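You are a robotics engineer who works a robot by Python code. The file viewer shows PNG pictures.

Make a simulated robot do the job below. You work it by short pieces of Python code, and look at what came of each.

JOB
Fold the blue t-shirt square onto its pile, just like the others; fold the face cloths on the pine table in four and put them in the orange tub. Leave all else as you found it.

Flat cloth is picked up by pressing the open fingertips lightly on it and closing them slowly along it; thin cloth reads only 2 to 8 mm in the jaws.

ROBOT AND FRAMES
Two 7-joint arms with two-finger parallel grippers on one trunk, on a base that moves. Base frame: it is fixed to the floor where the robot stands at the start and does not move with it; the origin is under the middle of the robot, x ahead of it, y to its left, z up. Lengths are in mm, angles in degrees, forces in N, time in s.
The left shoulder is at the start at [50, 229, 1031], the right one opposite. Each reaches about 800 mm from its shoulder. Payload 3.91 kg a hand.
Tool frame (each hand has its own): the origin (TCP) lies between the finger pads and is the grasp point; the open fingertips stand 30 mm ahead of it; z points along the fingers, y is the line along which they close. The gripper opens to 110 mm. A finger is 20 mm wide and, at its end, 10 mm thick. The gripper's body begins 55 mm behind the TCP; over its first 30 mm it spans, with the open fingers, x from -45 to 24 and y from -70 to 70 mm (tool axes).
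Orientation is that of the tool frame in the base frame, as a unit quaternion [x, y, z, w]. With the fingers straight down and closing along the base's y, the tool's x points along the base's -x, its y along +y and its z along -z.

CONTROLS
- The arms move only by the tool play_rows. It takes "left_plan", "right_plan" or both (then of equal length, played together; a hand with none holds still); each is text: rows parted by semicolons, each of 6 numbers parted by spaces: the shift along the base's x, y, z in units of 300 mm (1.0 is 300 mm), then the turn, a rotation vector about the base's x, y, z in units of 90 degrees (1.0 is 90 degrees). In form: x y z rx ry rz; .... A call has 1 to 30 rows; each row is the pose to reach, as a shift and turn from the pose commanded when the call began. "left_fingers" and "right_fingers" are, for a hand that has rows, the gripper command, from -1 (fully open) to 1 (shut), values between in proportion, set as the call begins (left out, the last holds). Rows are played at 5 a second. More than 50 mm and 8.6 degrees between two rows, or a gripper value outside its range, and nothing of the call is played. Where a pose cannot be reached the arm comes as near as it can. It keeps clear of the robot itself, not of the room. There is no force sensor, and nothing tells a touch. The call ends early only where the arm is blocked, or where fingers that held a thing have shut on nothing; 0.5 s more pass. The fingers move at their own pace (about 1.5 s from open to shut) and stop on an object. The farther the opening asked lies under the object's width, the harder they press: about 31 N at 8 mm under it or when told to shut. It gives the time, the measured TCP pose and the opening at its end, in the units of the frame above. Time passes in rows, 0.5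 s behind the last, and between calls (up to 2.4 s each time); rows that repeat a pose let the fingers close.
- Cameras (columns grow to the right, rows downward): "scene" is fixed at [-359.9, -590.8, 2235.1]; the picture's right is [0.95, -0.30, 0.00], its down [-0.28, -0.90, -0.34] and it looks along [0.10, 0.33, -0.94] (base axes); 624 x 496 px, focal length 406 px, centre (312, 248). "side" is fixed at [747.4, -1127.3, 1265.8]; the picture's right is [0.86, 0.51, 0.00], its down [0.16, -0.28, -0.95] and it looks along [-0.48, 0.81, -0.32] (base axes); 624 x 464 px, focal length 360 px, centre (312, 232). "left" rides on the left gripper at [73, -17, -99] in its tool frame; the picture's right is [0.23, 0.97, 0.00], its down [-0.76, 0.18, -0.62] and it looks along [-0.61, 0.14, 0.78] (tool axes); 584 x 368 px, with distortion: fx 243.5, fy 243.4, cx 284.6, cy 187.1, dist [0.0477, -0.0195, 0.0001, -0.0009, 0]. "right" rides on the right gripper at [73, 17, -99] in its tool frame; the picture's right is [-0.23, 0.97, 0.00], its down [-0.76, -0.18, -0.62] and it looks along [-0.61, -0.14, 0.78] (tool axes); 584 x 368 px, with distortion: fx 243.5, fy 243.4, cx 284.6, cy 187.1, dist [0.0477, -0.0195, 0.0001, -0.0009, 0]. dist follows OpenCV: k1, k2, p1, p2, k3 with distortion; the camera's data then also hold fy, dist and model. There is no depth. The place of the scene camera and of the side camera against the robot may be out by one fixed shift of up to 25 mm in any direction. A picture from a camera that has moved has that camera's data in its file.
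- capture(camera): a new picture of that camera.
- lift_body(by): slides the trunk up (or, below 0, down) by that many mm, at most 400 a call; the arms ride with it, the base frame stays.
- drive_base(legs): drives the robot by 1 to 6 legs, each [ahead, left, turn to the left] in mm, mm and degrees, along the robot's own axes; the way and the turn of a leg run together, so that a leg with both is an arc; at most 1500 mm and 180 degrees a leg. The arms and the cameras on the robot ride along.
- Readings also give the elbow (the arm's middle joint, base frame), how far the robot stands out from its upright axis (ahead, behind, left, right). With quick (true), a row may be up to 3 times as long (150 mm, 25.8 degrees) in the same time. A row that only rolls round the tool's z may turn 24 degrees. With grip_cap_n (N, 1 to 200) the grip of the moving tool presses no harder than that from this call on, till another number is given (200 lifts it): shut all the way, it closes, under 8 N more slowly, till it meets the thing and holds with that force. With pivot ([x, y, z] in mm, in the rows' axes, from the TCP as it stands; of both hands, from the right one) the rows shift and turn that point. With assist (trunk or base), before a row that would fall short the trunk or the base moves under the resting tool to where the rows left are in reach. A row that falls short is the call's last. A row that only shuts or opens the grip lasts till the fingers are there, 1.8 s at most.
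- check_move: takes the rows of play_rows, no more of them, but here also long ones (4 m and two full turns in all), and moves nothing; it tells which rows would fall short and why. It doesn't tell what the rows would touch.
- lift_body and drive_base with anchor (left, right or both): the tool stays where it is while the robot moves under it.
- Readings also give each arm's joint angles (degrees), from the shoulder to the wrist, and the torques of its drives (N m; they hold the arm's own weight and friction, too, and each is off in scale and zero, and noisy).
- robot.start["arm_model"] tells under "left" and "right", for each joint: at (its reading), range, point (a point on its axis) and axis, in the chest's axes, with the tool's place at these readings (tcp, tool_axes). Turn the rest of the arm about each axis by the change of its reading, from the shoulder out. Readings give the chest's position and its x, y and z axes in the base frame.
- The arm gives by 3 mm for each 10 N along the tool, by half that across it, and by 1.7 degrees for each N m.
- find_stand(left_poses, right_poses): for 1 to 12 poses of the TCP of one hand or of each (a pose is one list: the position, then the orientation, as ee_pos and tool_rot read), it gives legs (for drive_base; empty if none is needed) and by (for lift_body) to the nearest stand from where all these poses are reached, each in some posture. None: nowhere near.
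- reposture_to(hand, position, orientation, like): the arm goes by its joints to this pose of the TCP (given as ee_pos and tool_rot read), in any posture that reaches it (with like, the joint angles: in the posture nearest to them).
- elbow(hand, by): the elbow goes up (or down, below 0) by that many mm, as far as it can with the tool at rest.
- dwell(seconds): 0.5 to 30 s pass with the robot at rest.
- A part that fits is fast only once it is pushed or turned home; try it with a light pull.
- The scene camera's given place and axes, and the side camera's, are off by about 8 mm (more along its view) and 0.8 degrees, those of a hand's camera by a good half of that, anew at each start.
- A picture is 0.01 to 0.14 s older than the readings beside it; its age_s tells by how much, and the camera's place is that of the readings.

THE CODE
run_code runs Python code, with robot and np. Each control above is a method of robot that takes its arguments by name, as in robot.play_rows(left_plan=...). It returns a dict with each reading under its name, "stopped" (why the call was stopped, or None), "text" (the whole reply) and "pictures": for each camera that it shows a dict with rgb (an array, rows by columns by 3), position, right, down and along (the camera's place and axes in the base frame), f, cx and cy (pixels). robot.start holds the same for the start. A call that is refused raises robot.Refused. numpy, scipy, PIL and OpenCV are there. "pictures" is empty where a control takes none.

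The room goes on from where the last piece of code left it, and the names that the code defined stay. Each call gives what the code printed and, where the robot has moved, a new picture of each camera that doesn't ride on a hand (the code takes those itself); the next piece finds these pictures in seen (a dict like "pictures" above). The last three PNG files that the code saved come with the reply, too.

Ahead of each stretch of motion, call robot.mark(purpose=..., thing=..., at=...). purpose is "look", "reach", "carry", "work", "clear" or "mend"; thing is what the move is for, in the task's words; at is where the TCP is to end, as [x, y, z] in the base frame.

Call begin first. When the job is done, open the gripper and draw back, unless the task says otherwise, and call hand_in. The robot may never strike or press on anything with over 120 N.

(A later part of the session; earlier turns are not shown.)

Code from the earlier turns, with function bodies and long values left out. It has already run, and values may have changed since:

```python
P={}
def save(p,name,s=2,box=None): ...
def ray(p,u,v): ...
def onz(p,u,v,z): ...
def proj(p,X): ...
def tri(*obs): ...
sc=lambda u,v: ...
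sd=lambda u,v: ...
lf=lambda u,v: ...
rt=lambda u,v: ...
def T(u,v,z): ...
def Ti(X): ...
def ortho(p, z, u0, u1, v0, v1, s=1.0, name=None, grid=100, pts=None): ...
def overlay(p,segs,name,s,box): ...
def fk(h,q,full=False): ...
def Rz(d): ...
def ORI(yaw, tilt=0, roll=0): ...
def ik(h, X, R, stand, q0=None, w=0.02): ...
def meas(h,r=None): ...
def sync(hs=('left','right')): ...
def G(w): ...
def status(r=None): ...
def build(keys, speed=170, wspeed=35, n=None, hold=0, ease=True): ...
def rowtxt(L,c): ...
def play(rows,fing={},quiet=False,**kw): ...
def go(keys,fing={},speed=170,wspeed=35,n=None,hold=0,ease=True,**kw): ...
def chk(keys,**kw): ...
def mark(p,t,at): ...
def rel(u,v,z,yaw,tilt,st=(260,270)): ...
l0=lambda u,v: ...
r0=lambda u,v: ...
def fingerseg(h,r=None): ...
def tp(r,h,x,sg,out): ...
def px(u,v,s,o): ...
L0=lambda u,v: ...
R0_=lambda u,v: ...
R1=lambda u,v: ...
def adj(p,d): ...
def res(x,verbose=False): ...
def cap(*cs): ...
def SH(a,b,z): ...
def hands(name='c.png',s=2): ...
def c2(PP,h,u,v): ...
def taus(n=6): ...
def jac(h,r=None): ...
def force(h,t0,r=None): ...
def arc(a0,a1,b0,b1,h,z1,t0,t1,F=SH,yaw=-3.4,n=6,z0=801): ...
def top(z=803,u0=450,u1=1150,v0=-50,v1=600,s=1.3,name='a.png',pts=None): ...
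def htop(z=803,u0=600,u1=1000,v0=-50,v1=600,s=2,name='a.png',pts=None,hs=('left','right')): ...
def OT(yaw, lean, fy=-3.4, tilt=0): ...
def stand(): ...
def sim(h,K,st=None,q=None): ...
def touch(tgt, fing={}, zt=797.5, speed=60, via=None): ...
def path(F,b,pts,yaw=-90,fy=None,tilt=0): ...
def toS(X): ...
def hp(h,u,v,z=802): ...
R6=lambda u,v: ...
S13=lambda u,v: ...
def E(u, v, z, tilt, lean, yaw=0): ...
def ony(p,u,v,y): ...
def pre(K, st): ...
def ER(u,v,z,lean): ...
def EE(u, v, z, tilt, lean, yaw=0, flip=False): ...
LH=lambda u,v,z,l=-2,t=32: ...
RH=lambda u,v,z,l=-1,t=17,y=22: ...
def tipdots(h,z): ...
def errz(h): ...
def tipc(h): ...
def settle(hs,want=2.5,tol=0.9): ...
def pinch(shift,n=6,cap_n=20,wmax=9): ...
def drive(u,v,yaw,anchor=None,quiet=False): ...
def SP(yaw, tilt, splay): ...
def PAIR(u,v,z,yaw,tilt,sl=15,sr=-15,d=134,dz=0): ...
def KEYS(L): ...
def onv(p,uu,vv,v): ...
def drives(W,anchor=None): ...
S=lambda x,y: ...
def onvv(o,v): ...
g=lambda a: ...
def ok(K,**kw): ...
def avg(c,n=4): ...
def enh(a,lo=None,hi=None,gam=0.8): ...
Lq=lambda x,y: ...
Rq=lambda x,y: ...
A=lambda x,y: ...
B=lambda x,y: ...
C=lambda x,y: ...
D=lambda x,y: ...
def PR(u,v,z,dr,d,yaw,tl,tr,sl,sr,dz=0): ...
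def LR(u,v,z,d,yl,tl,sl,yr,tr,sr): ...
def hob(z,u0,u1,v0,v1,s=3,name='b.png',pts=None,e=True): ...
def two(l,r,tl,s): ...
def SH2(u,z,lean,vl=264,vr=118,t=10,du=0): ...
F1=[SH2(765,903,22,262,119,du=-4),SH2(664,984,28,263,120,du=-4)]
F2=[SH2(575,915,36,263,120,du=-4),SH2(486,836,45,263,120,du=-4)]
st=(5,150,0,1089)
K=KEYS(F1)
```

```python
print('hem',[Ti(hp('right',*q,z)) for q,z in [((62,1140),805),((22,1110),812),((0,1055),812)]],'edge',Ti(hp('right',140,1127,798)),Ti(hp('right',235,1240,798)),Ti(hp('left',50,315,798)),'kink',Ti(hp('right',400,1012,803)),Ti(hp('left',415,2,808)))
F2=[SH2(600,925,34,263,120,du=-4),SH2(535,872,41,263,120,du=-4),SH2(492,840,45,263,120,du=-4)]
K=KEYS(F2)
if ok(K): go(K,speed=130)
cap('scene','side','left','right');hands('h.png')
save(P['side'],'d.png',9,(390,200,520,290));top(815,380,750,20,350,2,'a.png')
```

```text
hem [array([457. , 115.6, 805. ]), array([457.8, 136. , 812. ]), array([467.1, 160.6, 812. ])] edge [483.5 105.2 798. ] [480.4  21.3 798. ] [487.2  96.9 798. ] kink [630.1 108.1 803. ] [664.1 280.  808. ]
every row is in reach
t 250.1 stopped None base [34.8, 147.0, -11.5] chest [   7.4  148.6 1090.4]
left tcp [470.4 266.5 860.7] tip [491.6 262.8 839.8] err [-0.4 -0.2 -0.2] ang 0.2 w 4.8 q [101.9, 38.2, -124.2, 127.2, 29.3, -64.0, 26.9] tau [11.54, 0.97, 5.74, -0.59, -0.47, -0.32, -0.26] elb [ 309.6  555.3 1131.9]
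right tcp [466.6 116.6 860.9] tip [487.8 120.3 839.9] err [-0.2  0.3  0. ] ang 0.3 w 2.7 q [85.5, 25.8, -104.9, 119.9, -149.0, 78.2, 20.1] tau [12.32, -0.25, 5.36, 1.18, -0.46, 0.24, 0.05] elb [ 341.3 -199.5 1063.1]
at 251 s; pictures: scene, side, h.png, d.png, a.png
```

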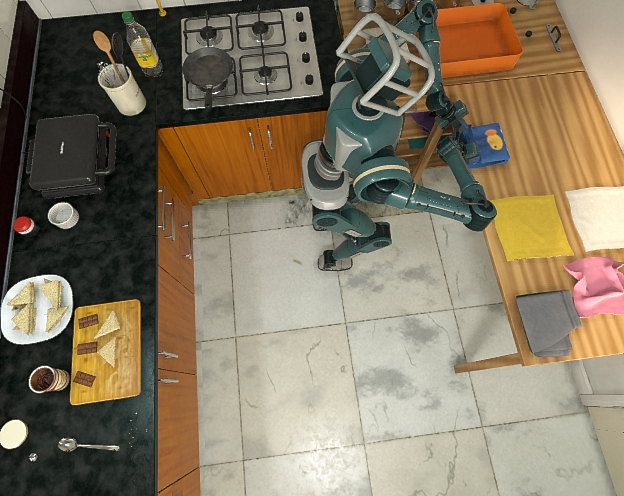

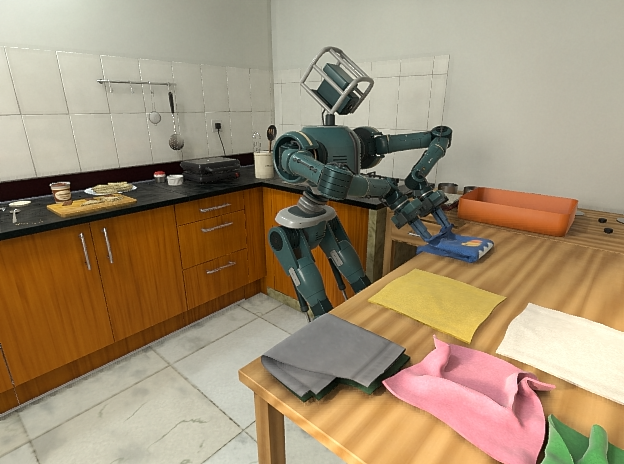

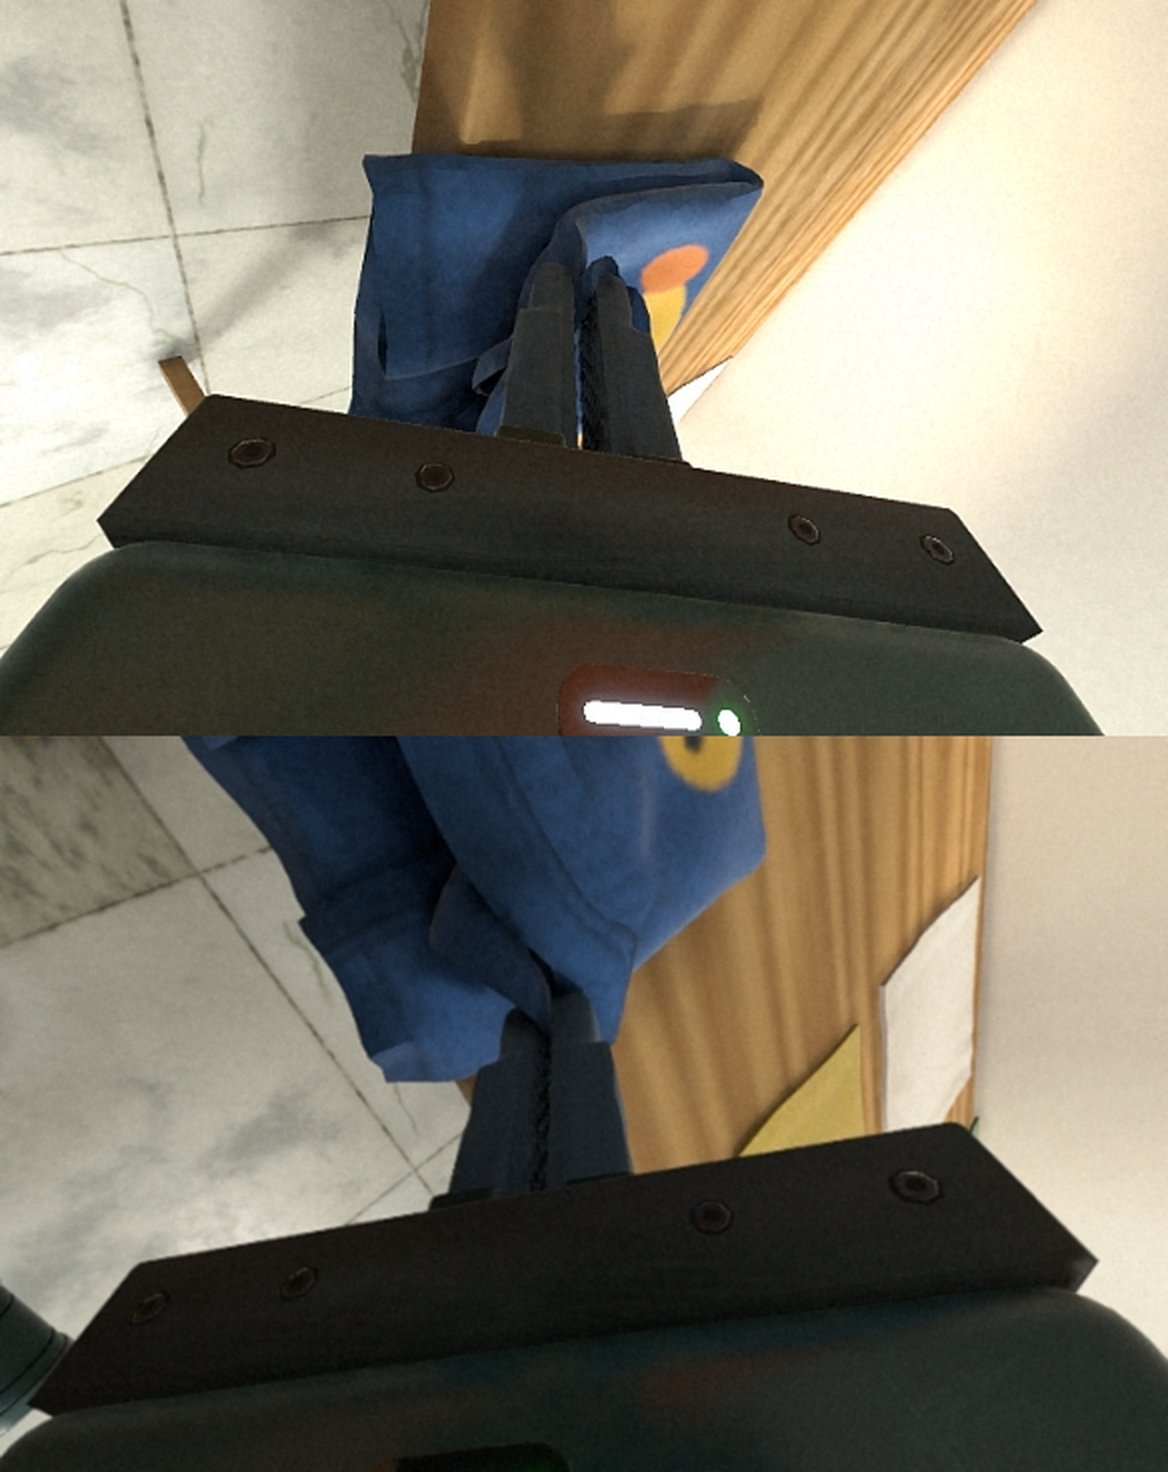

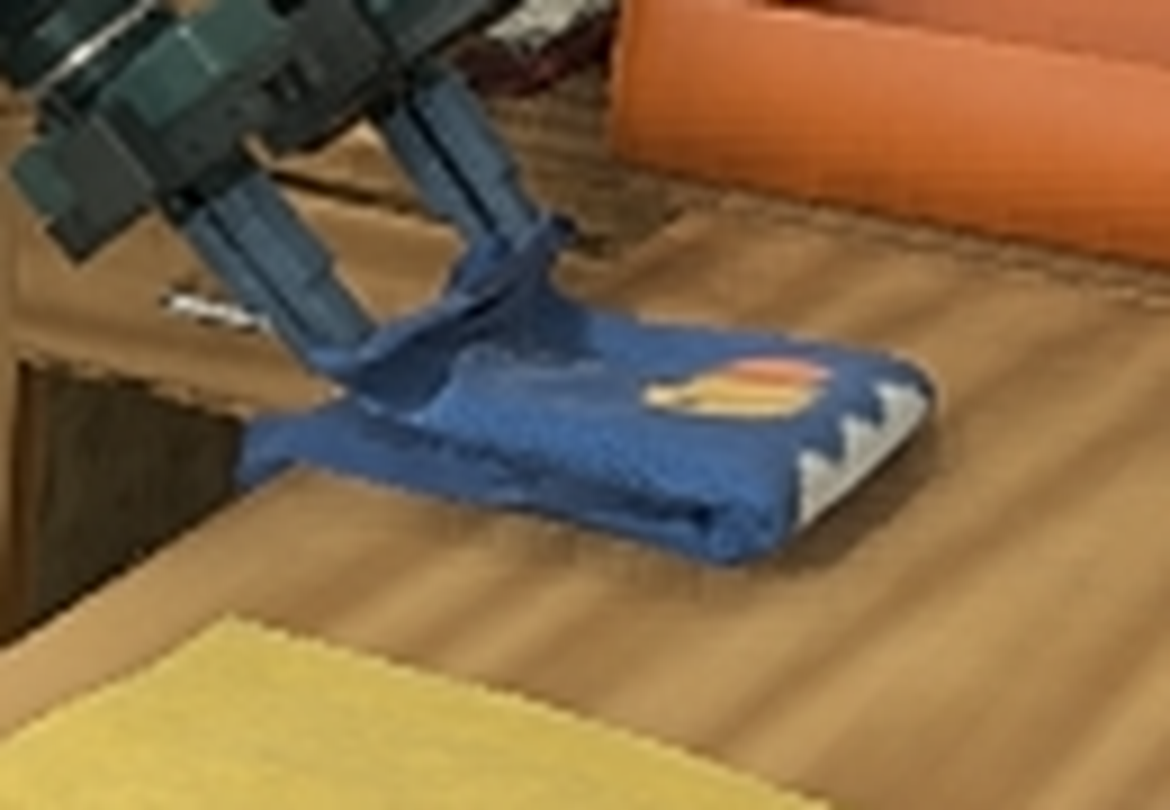

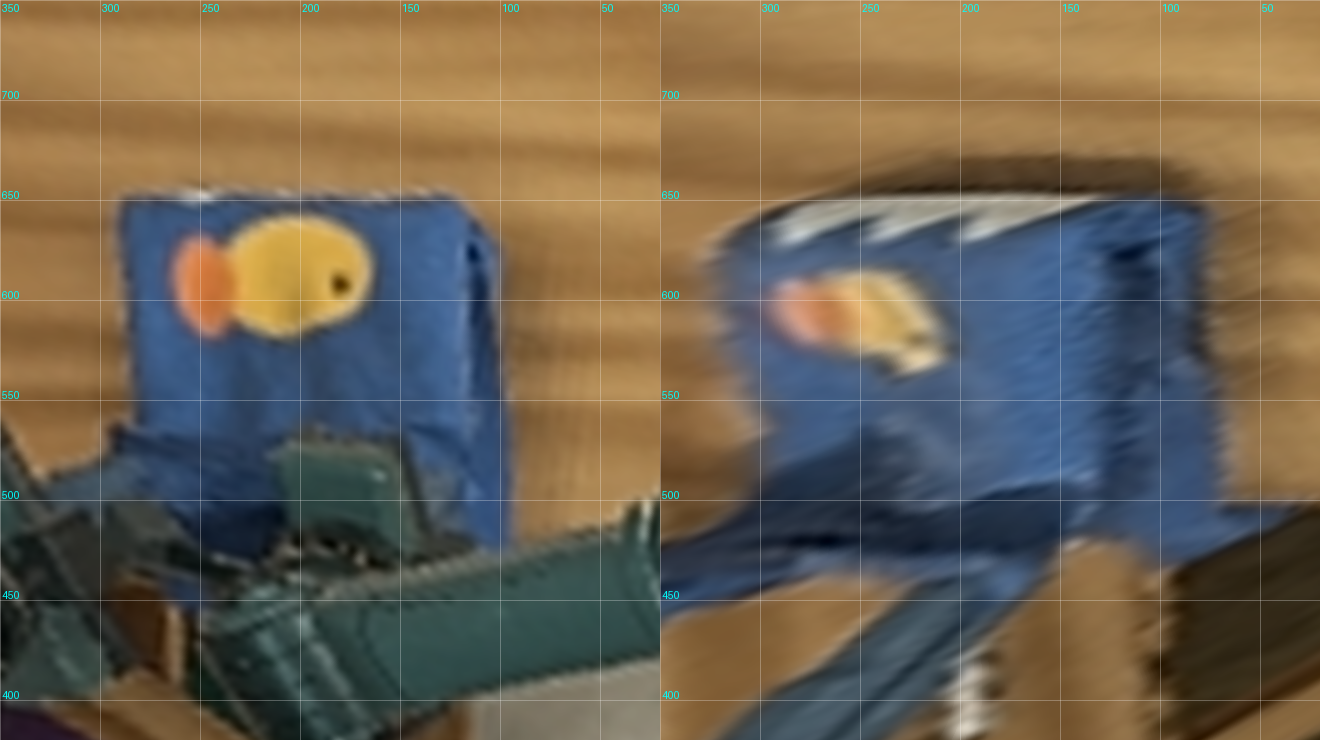

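```python
go(KEYS([SH2(483,821,48,264,119,du=-2)]),speed=60,quiet=True)
mark('clear','blue t-shirt',T(435,191,845))
go(KEYS([SH2(482,828,48,264,119,du=-2)]),{'left':24,'right':24},n=3,ease=False,quiet=True)
K=KEYS([SH2(455,832,48,264,119,du=-2),SH2(432,845,46,264,119,du=-2)])
if ok(K): go(K,speed=70)
cap('scene','side','left','right');hands('h.png')
save(P['side'],'d.png',9,(390,200,520,290));top(815,380,750,20,350,2,'a.png')
```

```text
every row is in reach
t 254.6 stopped None base [34.8, 147.0, -11.5] chest [   7.5  148.9 1089.5]
left tcp [410.6 268.1 865.2] tip [432.2 264.4 844.7] err [ 0.2  0.5 -0.3] ang 0.2 w 23.8 q [100.0, 39.6, -124.4, 139.2, 24.0, -75.1, 32.8] tau [9.97, -0.23, 4.9, 0.06, -0.61, -0.29, -0.23] elb [ 306.5  560.8 1122. ]
right tcp [408.  115.9 865. ] tip [429.6 119.4 844.5] err [-0.4  0.5 -0.5] ang 0.2 w 23.8 q [84.2, 24.3, -106.2, 130.4, -152.5, 89.2, 27.1] tau [11.0, -1.46, 4.71, 1.47, -0.62, 0.27, 0.03] elb [ 344.1 -191.8 1054.9]
at 255 s; pictures: scene, side, h.png, d.png, a.png
```

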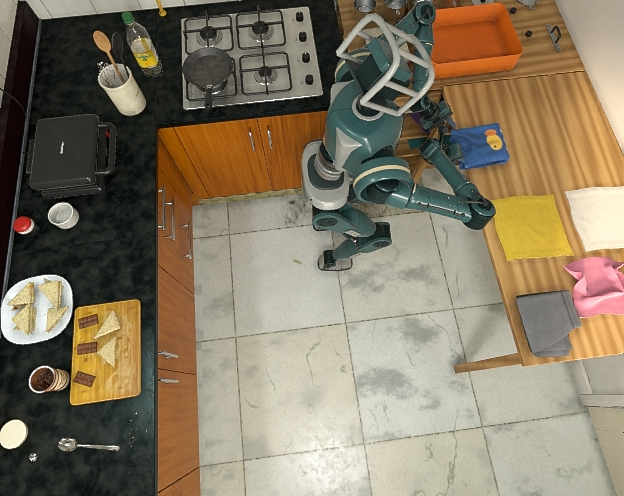

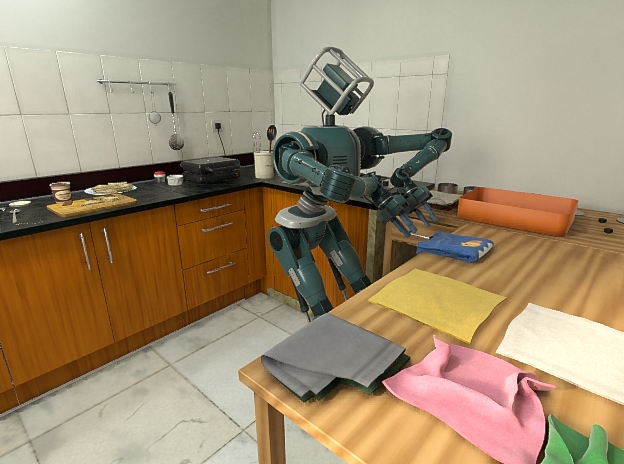

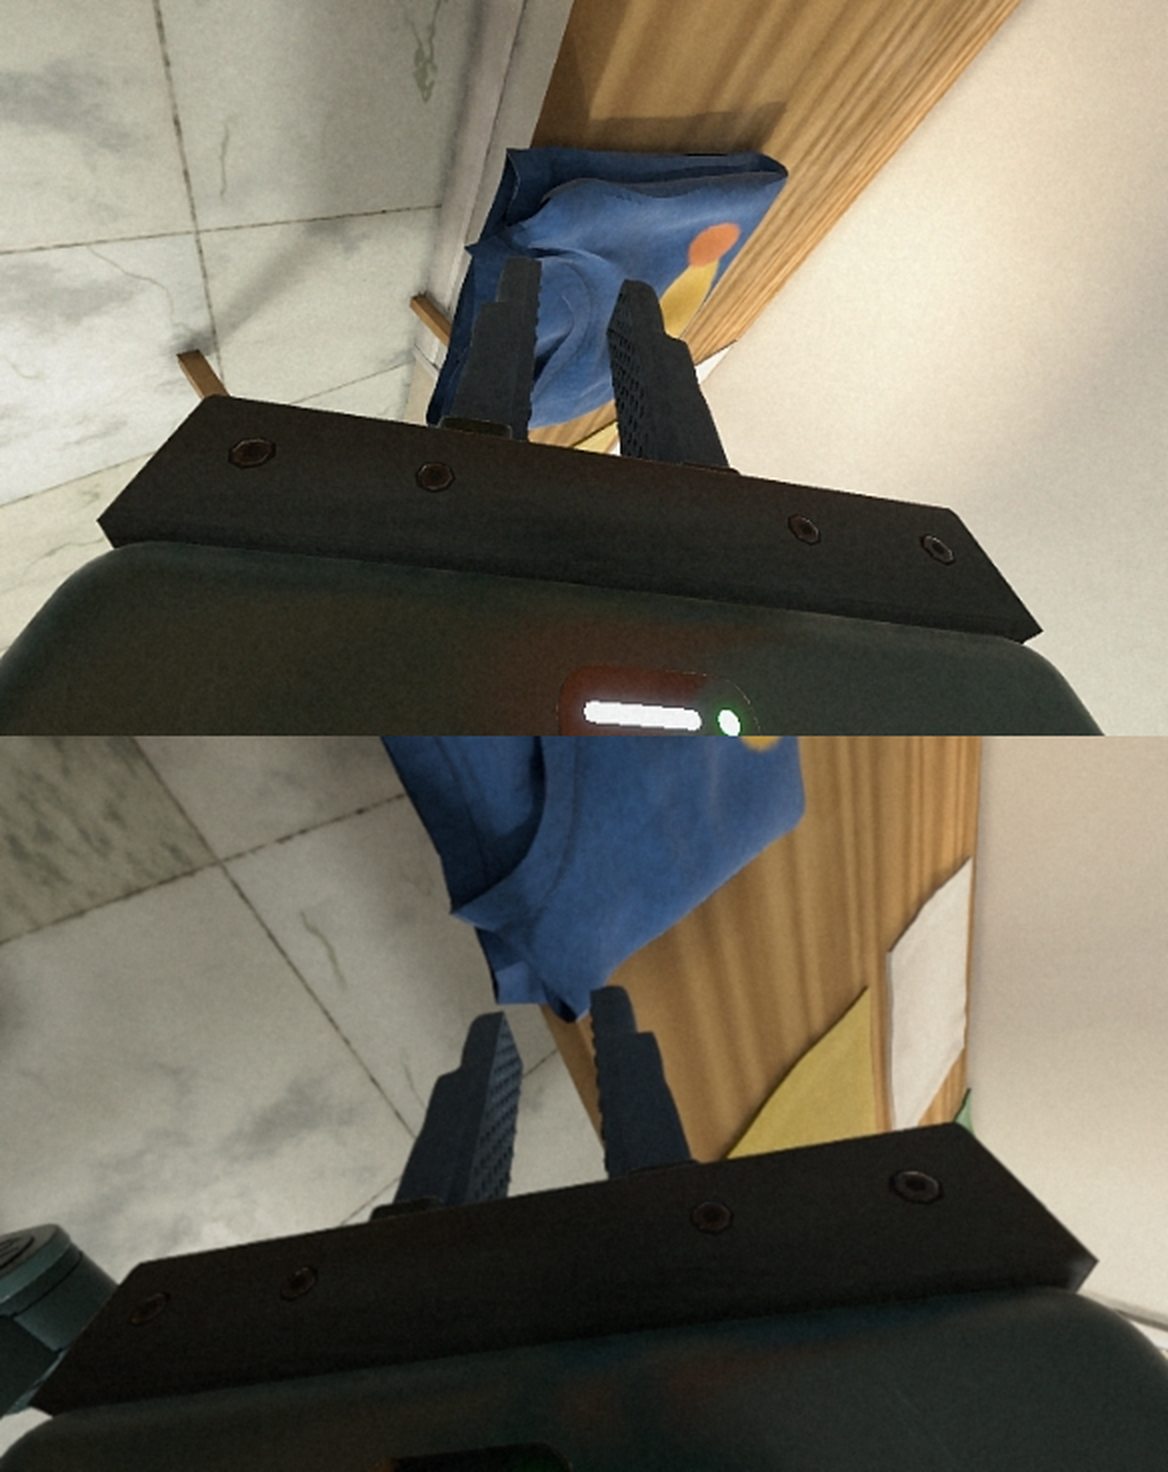

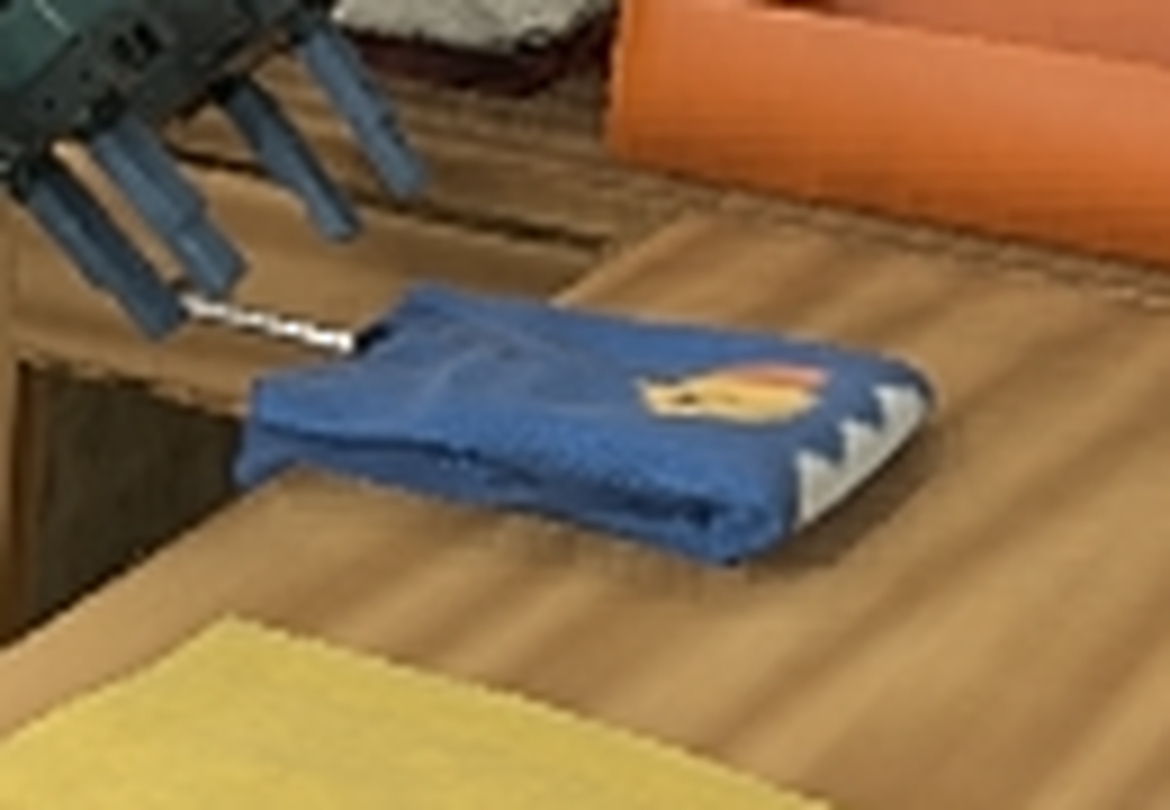

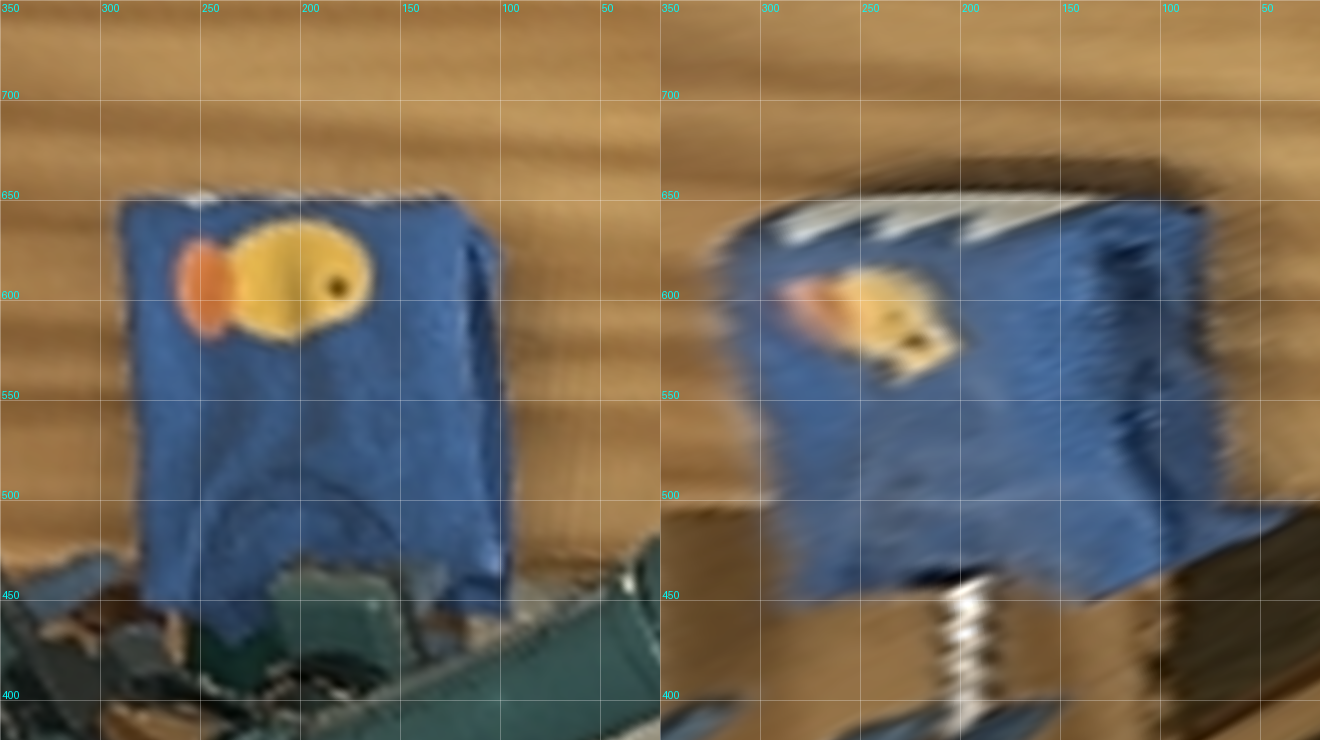

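```python
SD=lambda x,y:(P['side'],*px(x,y,9,(390,200)))
for n,o in [('R collar tip',(c2(P,'right',452,913),SD(255,382))),('R hem corner',(c2(P,'right',497,1002),SD(238,485))),('R shoulder',(c2(P,'right',575,1020),SD(262,428))),('L collar tip',(c2(P,'left',466,248),SD(408,290))),('R hem by left',(c2(P,'right',497,1002),c2(P,'left',430,425)))]:
    X,e=tri(*o);print(n,Ti(X),e)
print('L hem',[Ti(hp('left',508,150,z)) for z in(797,803)],'edge',Ti(hp('left',535,145,798)),Ti(hp('left',573,2,798)),Ti(hp('right',545,1008,798)),Ti(hp('right',602,1145,798)))
print('L shoulder',[Ti(hp('left',*q,820)) for q in[(545,200),(520,222),(575,180)]])
print('fold',[Ti(hp('left',787,172,z)) for z in(812,820)],[Ti(hp('right',803,820,z)) for z in(820,830)])
for c in('left','right'): avg(c,2)
save(enh(P['left']['rgb']),'a.png',6,(200,60,400,225));save(enh(P['right']['rgb']),'b.png',6,(180,0,410,170))
```

```text
R collar tip [437.9 156.8 804.9] [0.5, 0.5]
R hem corner [453.5 117.  778.4] [0.5, 0.5]
R shoulder [466.1 103.4 808.8] [1.3, 1.3]
L collar tip [435.7 262.9 810.1] [15.7, 15.7]
R hem by left [446.2 119.6 788.4] [1.3, 1.3]
L hem [array([437.4, 284.5, 797. ]), array([431.3, 288.1, 803. ])] edge [447.5 286.6 798. ] [445.4 325.3 798. ] [461.  110.1 798. ] [460.7  37.7 798. ]
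L shoulder [array([434.1, 282.2, 820. ]), array([426.4, 275.7, 820. ]), array([444.5, 288. , 820. ])]
fold [array([656.6, 273. , 812. ]), array([628.8, 279.4, 820. ])] [array([639.5, 121.1, 820. ]), array([618.6, 124.7, 830. ])]
at 255 s; pictures: a.png, b.png
```

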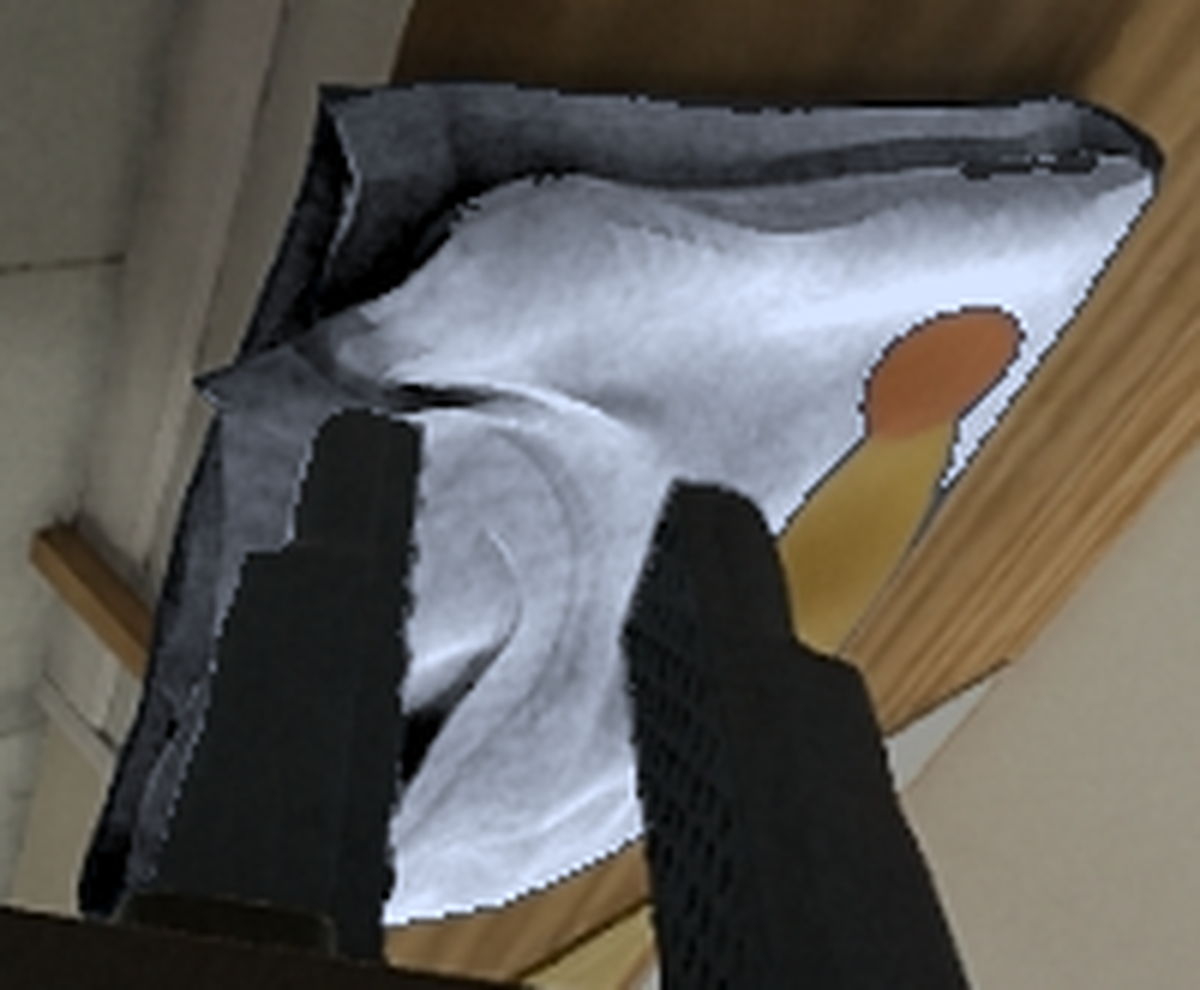

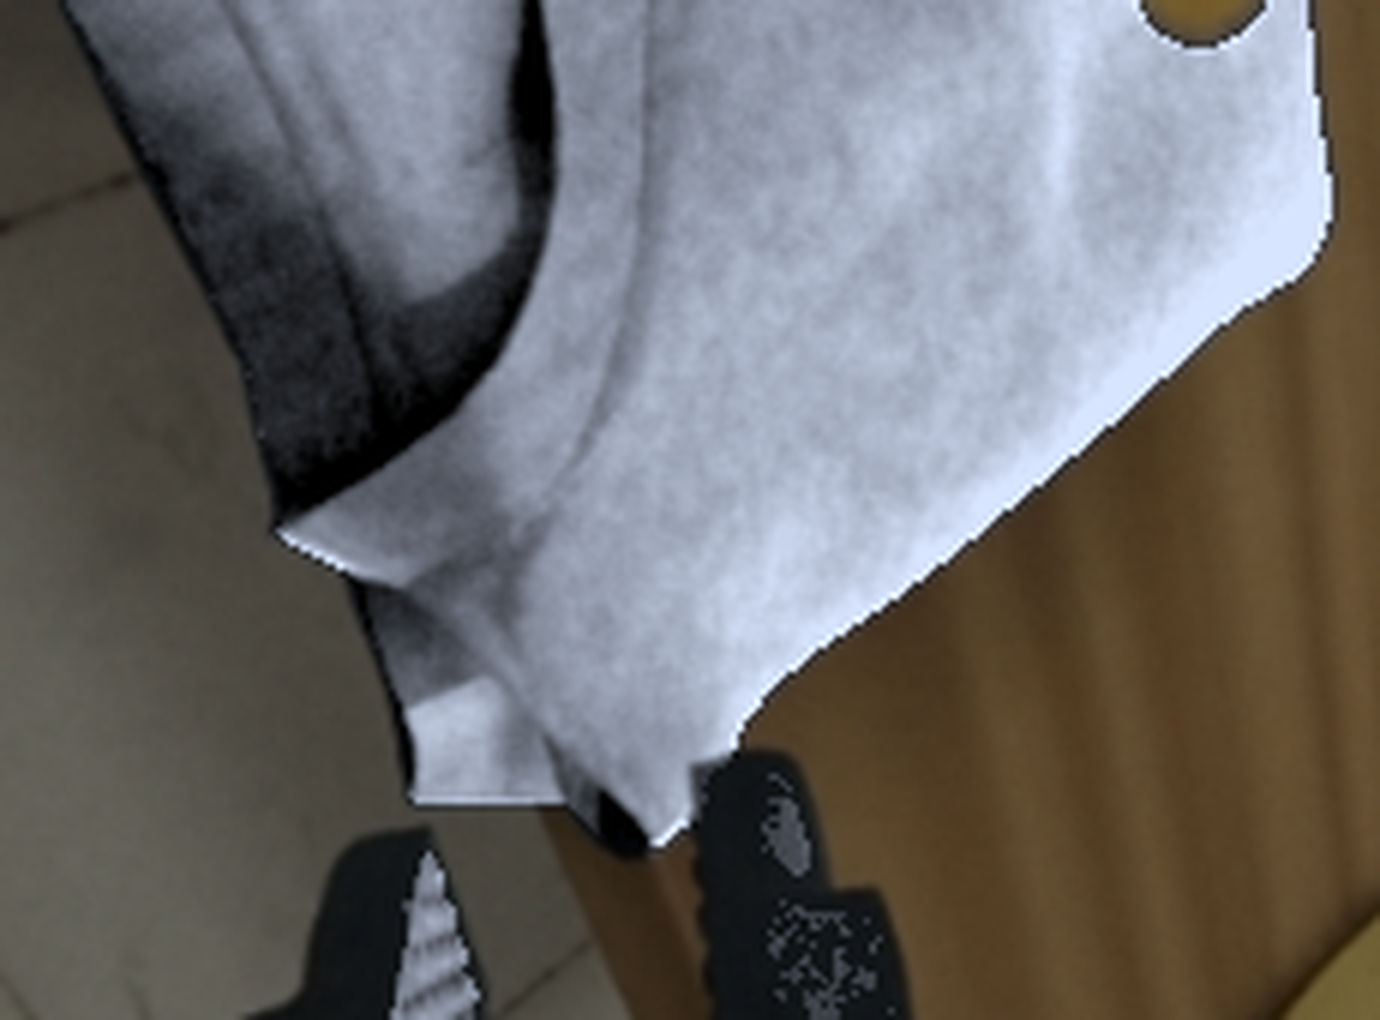

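```python
def CL(u,z,lean,t=12,vl=256,vr=131): return SH2(u,z,lean,vl,vr,t)
for ln in (58,52):
    L=[CL(450,815,ln),CL(496,794,ln),CL(490,812,ln),CL(480,802,ln),CL(540,880,ln-8),CL(590,1000,ln-20),CL(560,1130,ln-30)]
    K=KEYS(L);print(ln)
    for h in K: sim(h,K[h])
    ok(K)
```

```text
58
left [450. 256. 815.] [  89.   34. -129.  134.    2.  -84.   42.] 0.0 0.0 [ 325.6  536.8 1072.9]
left [496. 256. 794.] [  89.   33. -129.  124.    2.  -75.   42.] 0.0 0.0 [ 328.1  532.3 1070.8]
left [490. 256. 812.] [  91.   34. -128.  127.    5.  -76.   41.] 0.0 0.0 [ 326.6  535.8 1082.7]
left [480. 256. 802.] [  89.   34. -129.  127.    2.  -78.   42.] 0.0 0.0 [ 327.3  534.  1073.6]
left [540. 256. 880.] [ 105.   38. -122.  122.   31.  -61.   25.] 0.0 0.0 [ 311.   550.7 1146.2]
left [ 590.  256. 1000.] [ 113.   38. -105.  103.   75.  -61.  -13.] 0.0 0.0 [ 299.7  549.2 1186. ]
left [ 560.  256. 1130.] [122.  34. -93.  88.  99. -81. -30.] 0.0 0.0 [ 289.   530.1 1232.7]
right [450. 131. 815.] [  96.    9. -130.  124. -162.   88.   54.] 0.0 0.0 [ 363.8 -114.2 1106.5]
right [496. 131. 794.] [  98.    6. -135.  114. -162.   77.   57.] 0.0 0.0 [ 364.1 -102.2 1117.2]
right [490. 131. 812.] [ 100.    7. -134.  117. -160.   78.   57.] 0.0 0.0 [ 362.4 -105.7 1130.4]
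right [480. 131. 802.] [  99.    6. -135.  118. -161.   80.   58.] 0.0 0.0 [ 363.8 -100.9 1121.8]
right [540. 131. 880.] [ 112.   14. -128.  113. -141.   59.   40.] 0.0 0.0 [ 341.7 -140.2 1194.6]
right [ 590.  131. 1000.] [ 117.   20. -110.   95. -102.   58.   -5.] 0.0 0.0 [ 323.4 -171.3 1217.9]
right [ 560.  131. 1130.] [124.  18. -96.  80. -79.  77. -24.] 0.0 0.0 [ 304.8 -161.  1256.4]
every row is in reach
52
left [450. 256. 815.] [  92.   36. -127.  134.   10.  -78.   39.] 0.0 0.0 [ 320.   546.7 1087.5]
left [496. 256. 794.] [  91.   35. -127.  124.   10.  -69.   38.] 0.0 0.0 [ 323.8  540.6 1083.5]
left [490. 256. 812.] [  94.   36. -126.  127.   13.  -70.   37.] 0.0 0.0 [ 321.3  544.6 1094.7]
left [480. 256. 802.] [  92.   36. -127.  127.   10.  -72.   38.] 0.0 0.0 [ 322.3  543.1 1086.6]
left [540. 256. 880.] [ 107.   38. -120.  119.   42.  -56.   18.] 0.0 0.0 [ 307.4  553.6 1152.9]
left [ 590.  256. 1000.] [ 112.   36. -103.   98.   84.  -64.  -21.] 0.0 0.0 [ 304.3  543.4 1184.5]
left [ 560.  256. 1130.] [122.  31. -93.  81. 104. -85. -35.] 0.0 0.0 [ 296.3  518.  1233.2]
right [450. 131. 815.] [  86.   19. -117.  124. -162.   86.   38.] 0.0 0.0 [ 352.6 -165.8 1059.1]
right [496. 131. 794.] [  87.   18. -120.  115. -162.   76.   38.] 0.0 0.0 [ 354.3 -162.  1065.2]
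right [490. 131. 812.] [  89.   19. -119.  118. -160.   77.   37.] 0.0 0.0 [ 354.1 -164.9 1076.1]
right [480. 131. 802.] [  88.   18. -120.  118. -162.   79.   38.] 0.0 0.0 [ 354.3 -162.5 1067.7]
right [540. 131. 880.] [  99.   23. -110.  111. -136.   66.   19.] 0.0 0.0 [ 345.6 -185.3 1126.4]
right [ 590.  131. 1000.] [ 105.   21.  -93.   89. -103.   71.  -15.] 0.0 0.0 [ 341.  -177.2 1164.4]
right [ 560.  131. 1130.] [115.  16. -82.  73. -84.  89. -28.] 0.0 0.0 [ 329.2 -148.7 1219.7]
every row is in reach
at 255 s; pictures: scene, side
```

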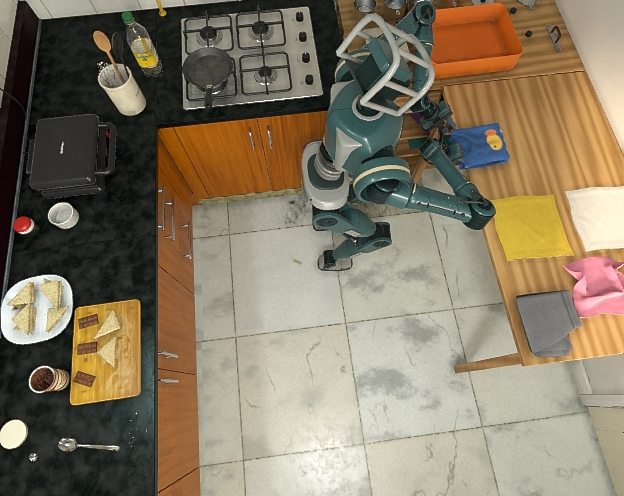

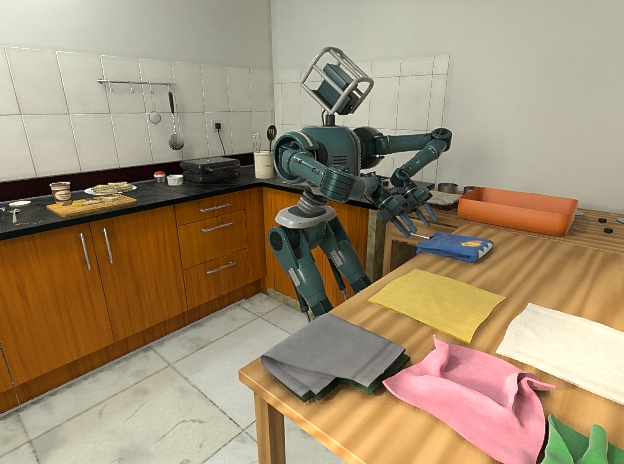

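```python
def CL(u,z,lean,t=10,vl=257,vr=130): return SH2(u,z,lean,vl,vr,t)
mark('reach','blue t-shirt',T(480,193,802))
go(KEYS([CL(432,831,58)]),{'left':84,'right':84},n=4,ease=False,quiet=True)
go(KEYS([CL(495,792,58)]),speed=90)
cap('scene','side','left','right');hands('h.png');save(P['side'],'d.png',9,(390,200,520,290))
```

```text
t 258.0 stopped None base [34.8, 147.0, -11.5] chest [   7.3  148.7 1089.5]
left tcp [469.5 259.4 808.1] tip [494.9 256.5 792.4] err [-0.  -0.4  0.4] ang 0.3 w 84.3 q [87.0, 33.5, -126.7, 123.3, 3.2, -76.1, 38.1] tau [11.28, 1.16, 5.19, 0.7, -0.71, -0.41, -0.25] elb [ 326.1  533.9 1064.1]
right tcp [468.9 127.4 807.9] tip [494.3 130.2 792.2] err [-0.7  0.2  0.2] ang 0.1 w 84.0 q [92.7, 10.1, -130.0, 114.3, -163.8, 80.2, 49.1] tau [12.46, -0.49, 4.64, 0.85, -0.52, 0.64, 0.07] elb [ 363.8 -121.8 1090.9]
at 258 s; pictures: scene, side, h.png, d.png
```

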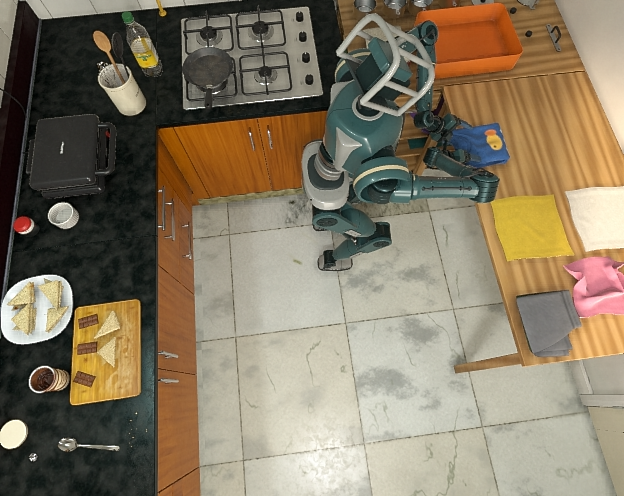

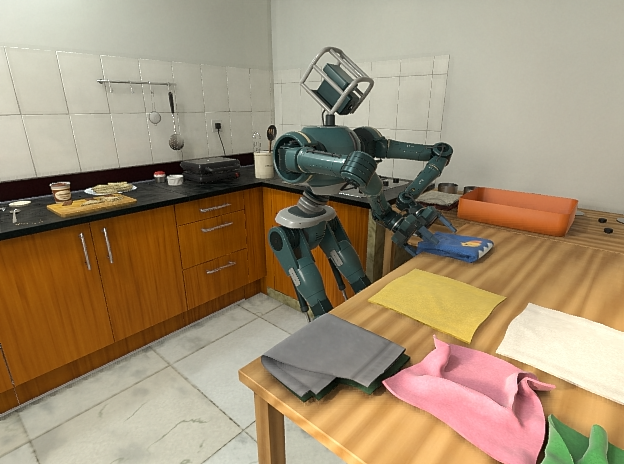

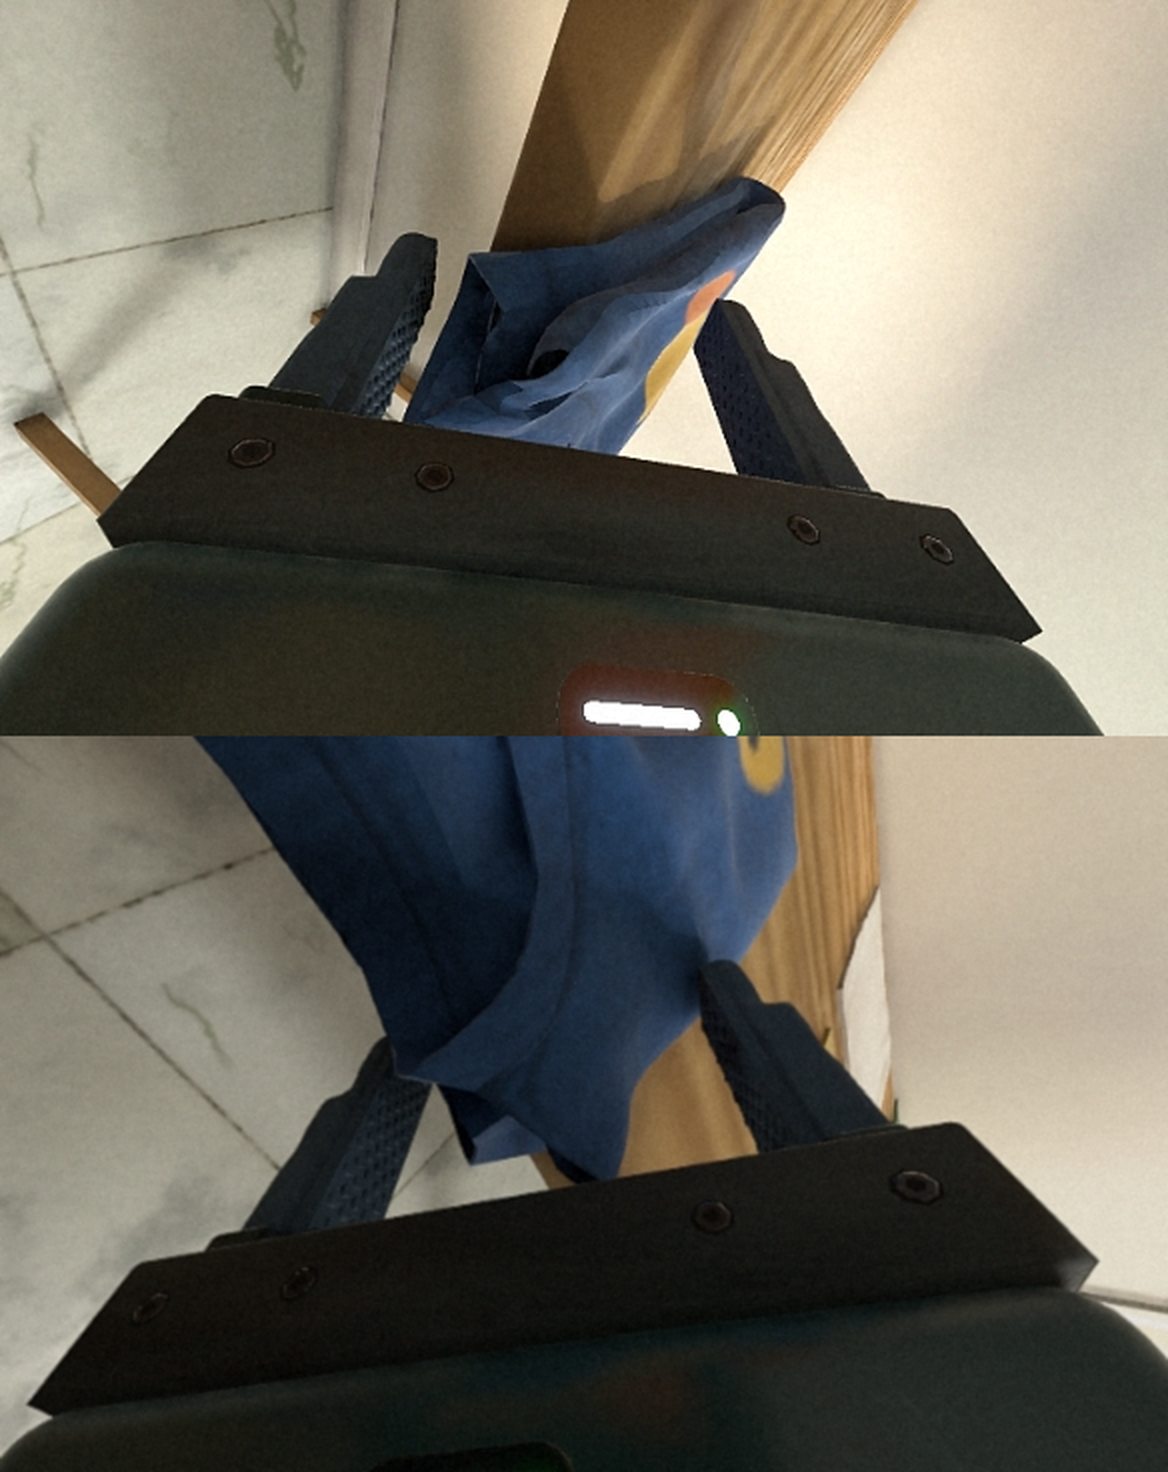

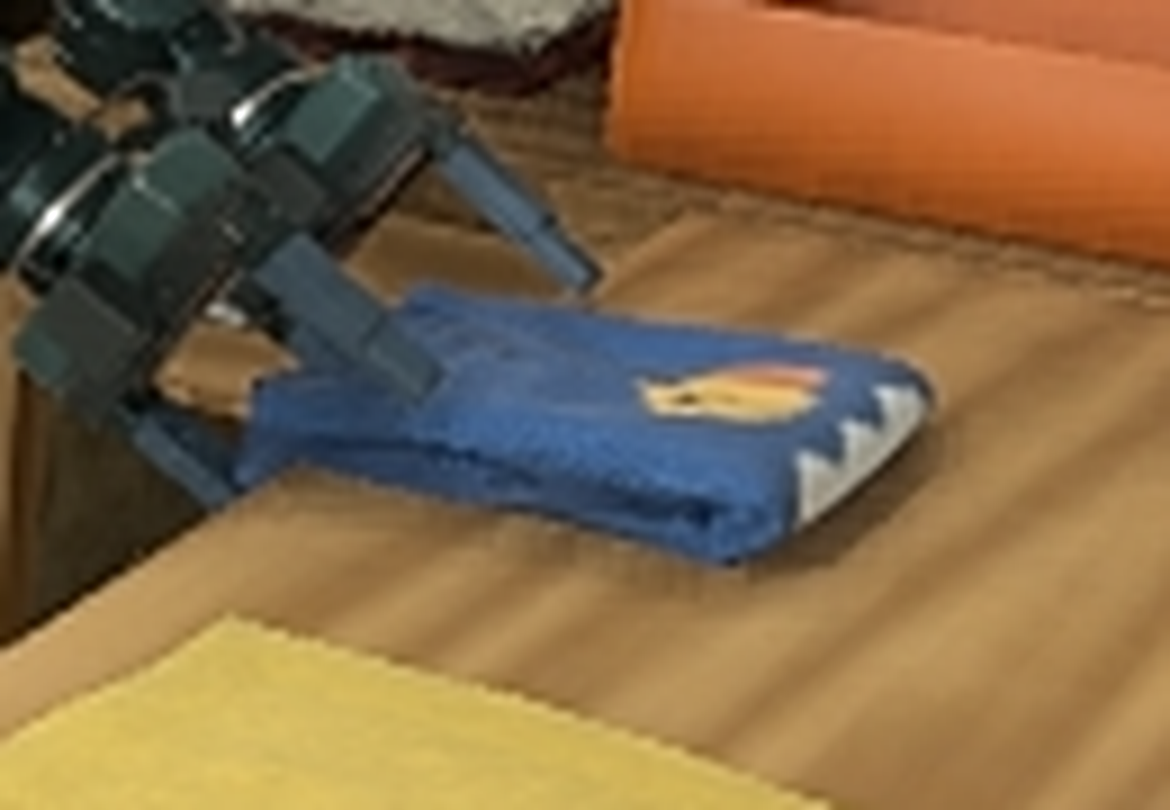

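```python
go(KEYS([CL(496,806,58),CL(495,816,58)]),{'left':54,'right':54},n=4,ease=False,quiet=True)
go(KEYS([CL(489,813,58),CL(483,807,58)]),{'left':0,'right':0},n=5,ease=False,hold=1,grip_cap_n=200)
cap('scene','side','left','right');hands('h.png');save(P['side'],'d.png',9,(390,200,520,290))
```

```text
t 260.9 stopped None base [34.9, 147.0, -11.5] chest [  13.9  149.3 1089.7]
left tcp [462.1 257.9 801.4] tip [486.9 255.2 784.8] err [  4.5  -1.9 -21.3] ang 2.3 w 41.8 q [86.3, 33.2, -126.3, 124.8, 4.2, -77.7, 36.9] tau [24.49, 5.33, 15.19, 3.06, -4.89, -5.18, 0.25] elb [ 326.4  533.  1059.7]
right tcp [463.5 129.2 802.8] tip [488.3 131.9 786.3] err [  5.9   2.  -19.9] ang 2.2 w 41.5 q [92.6, 9.8, -129.6, 115.6, -162.3, 80.9, 47.9] tau [25.97, 2.72, 12.52, 2.49, -3.59, 5.77, 0.44] elb [ 364.4 -119.7 1090.9]
at 261 s; pictures: scene, side, h.png, d.png
```

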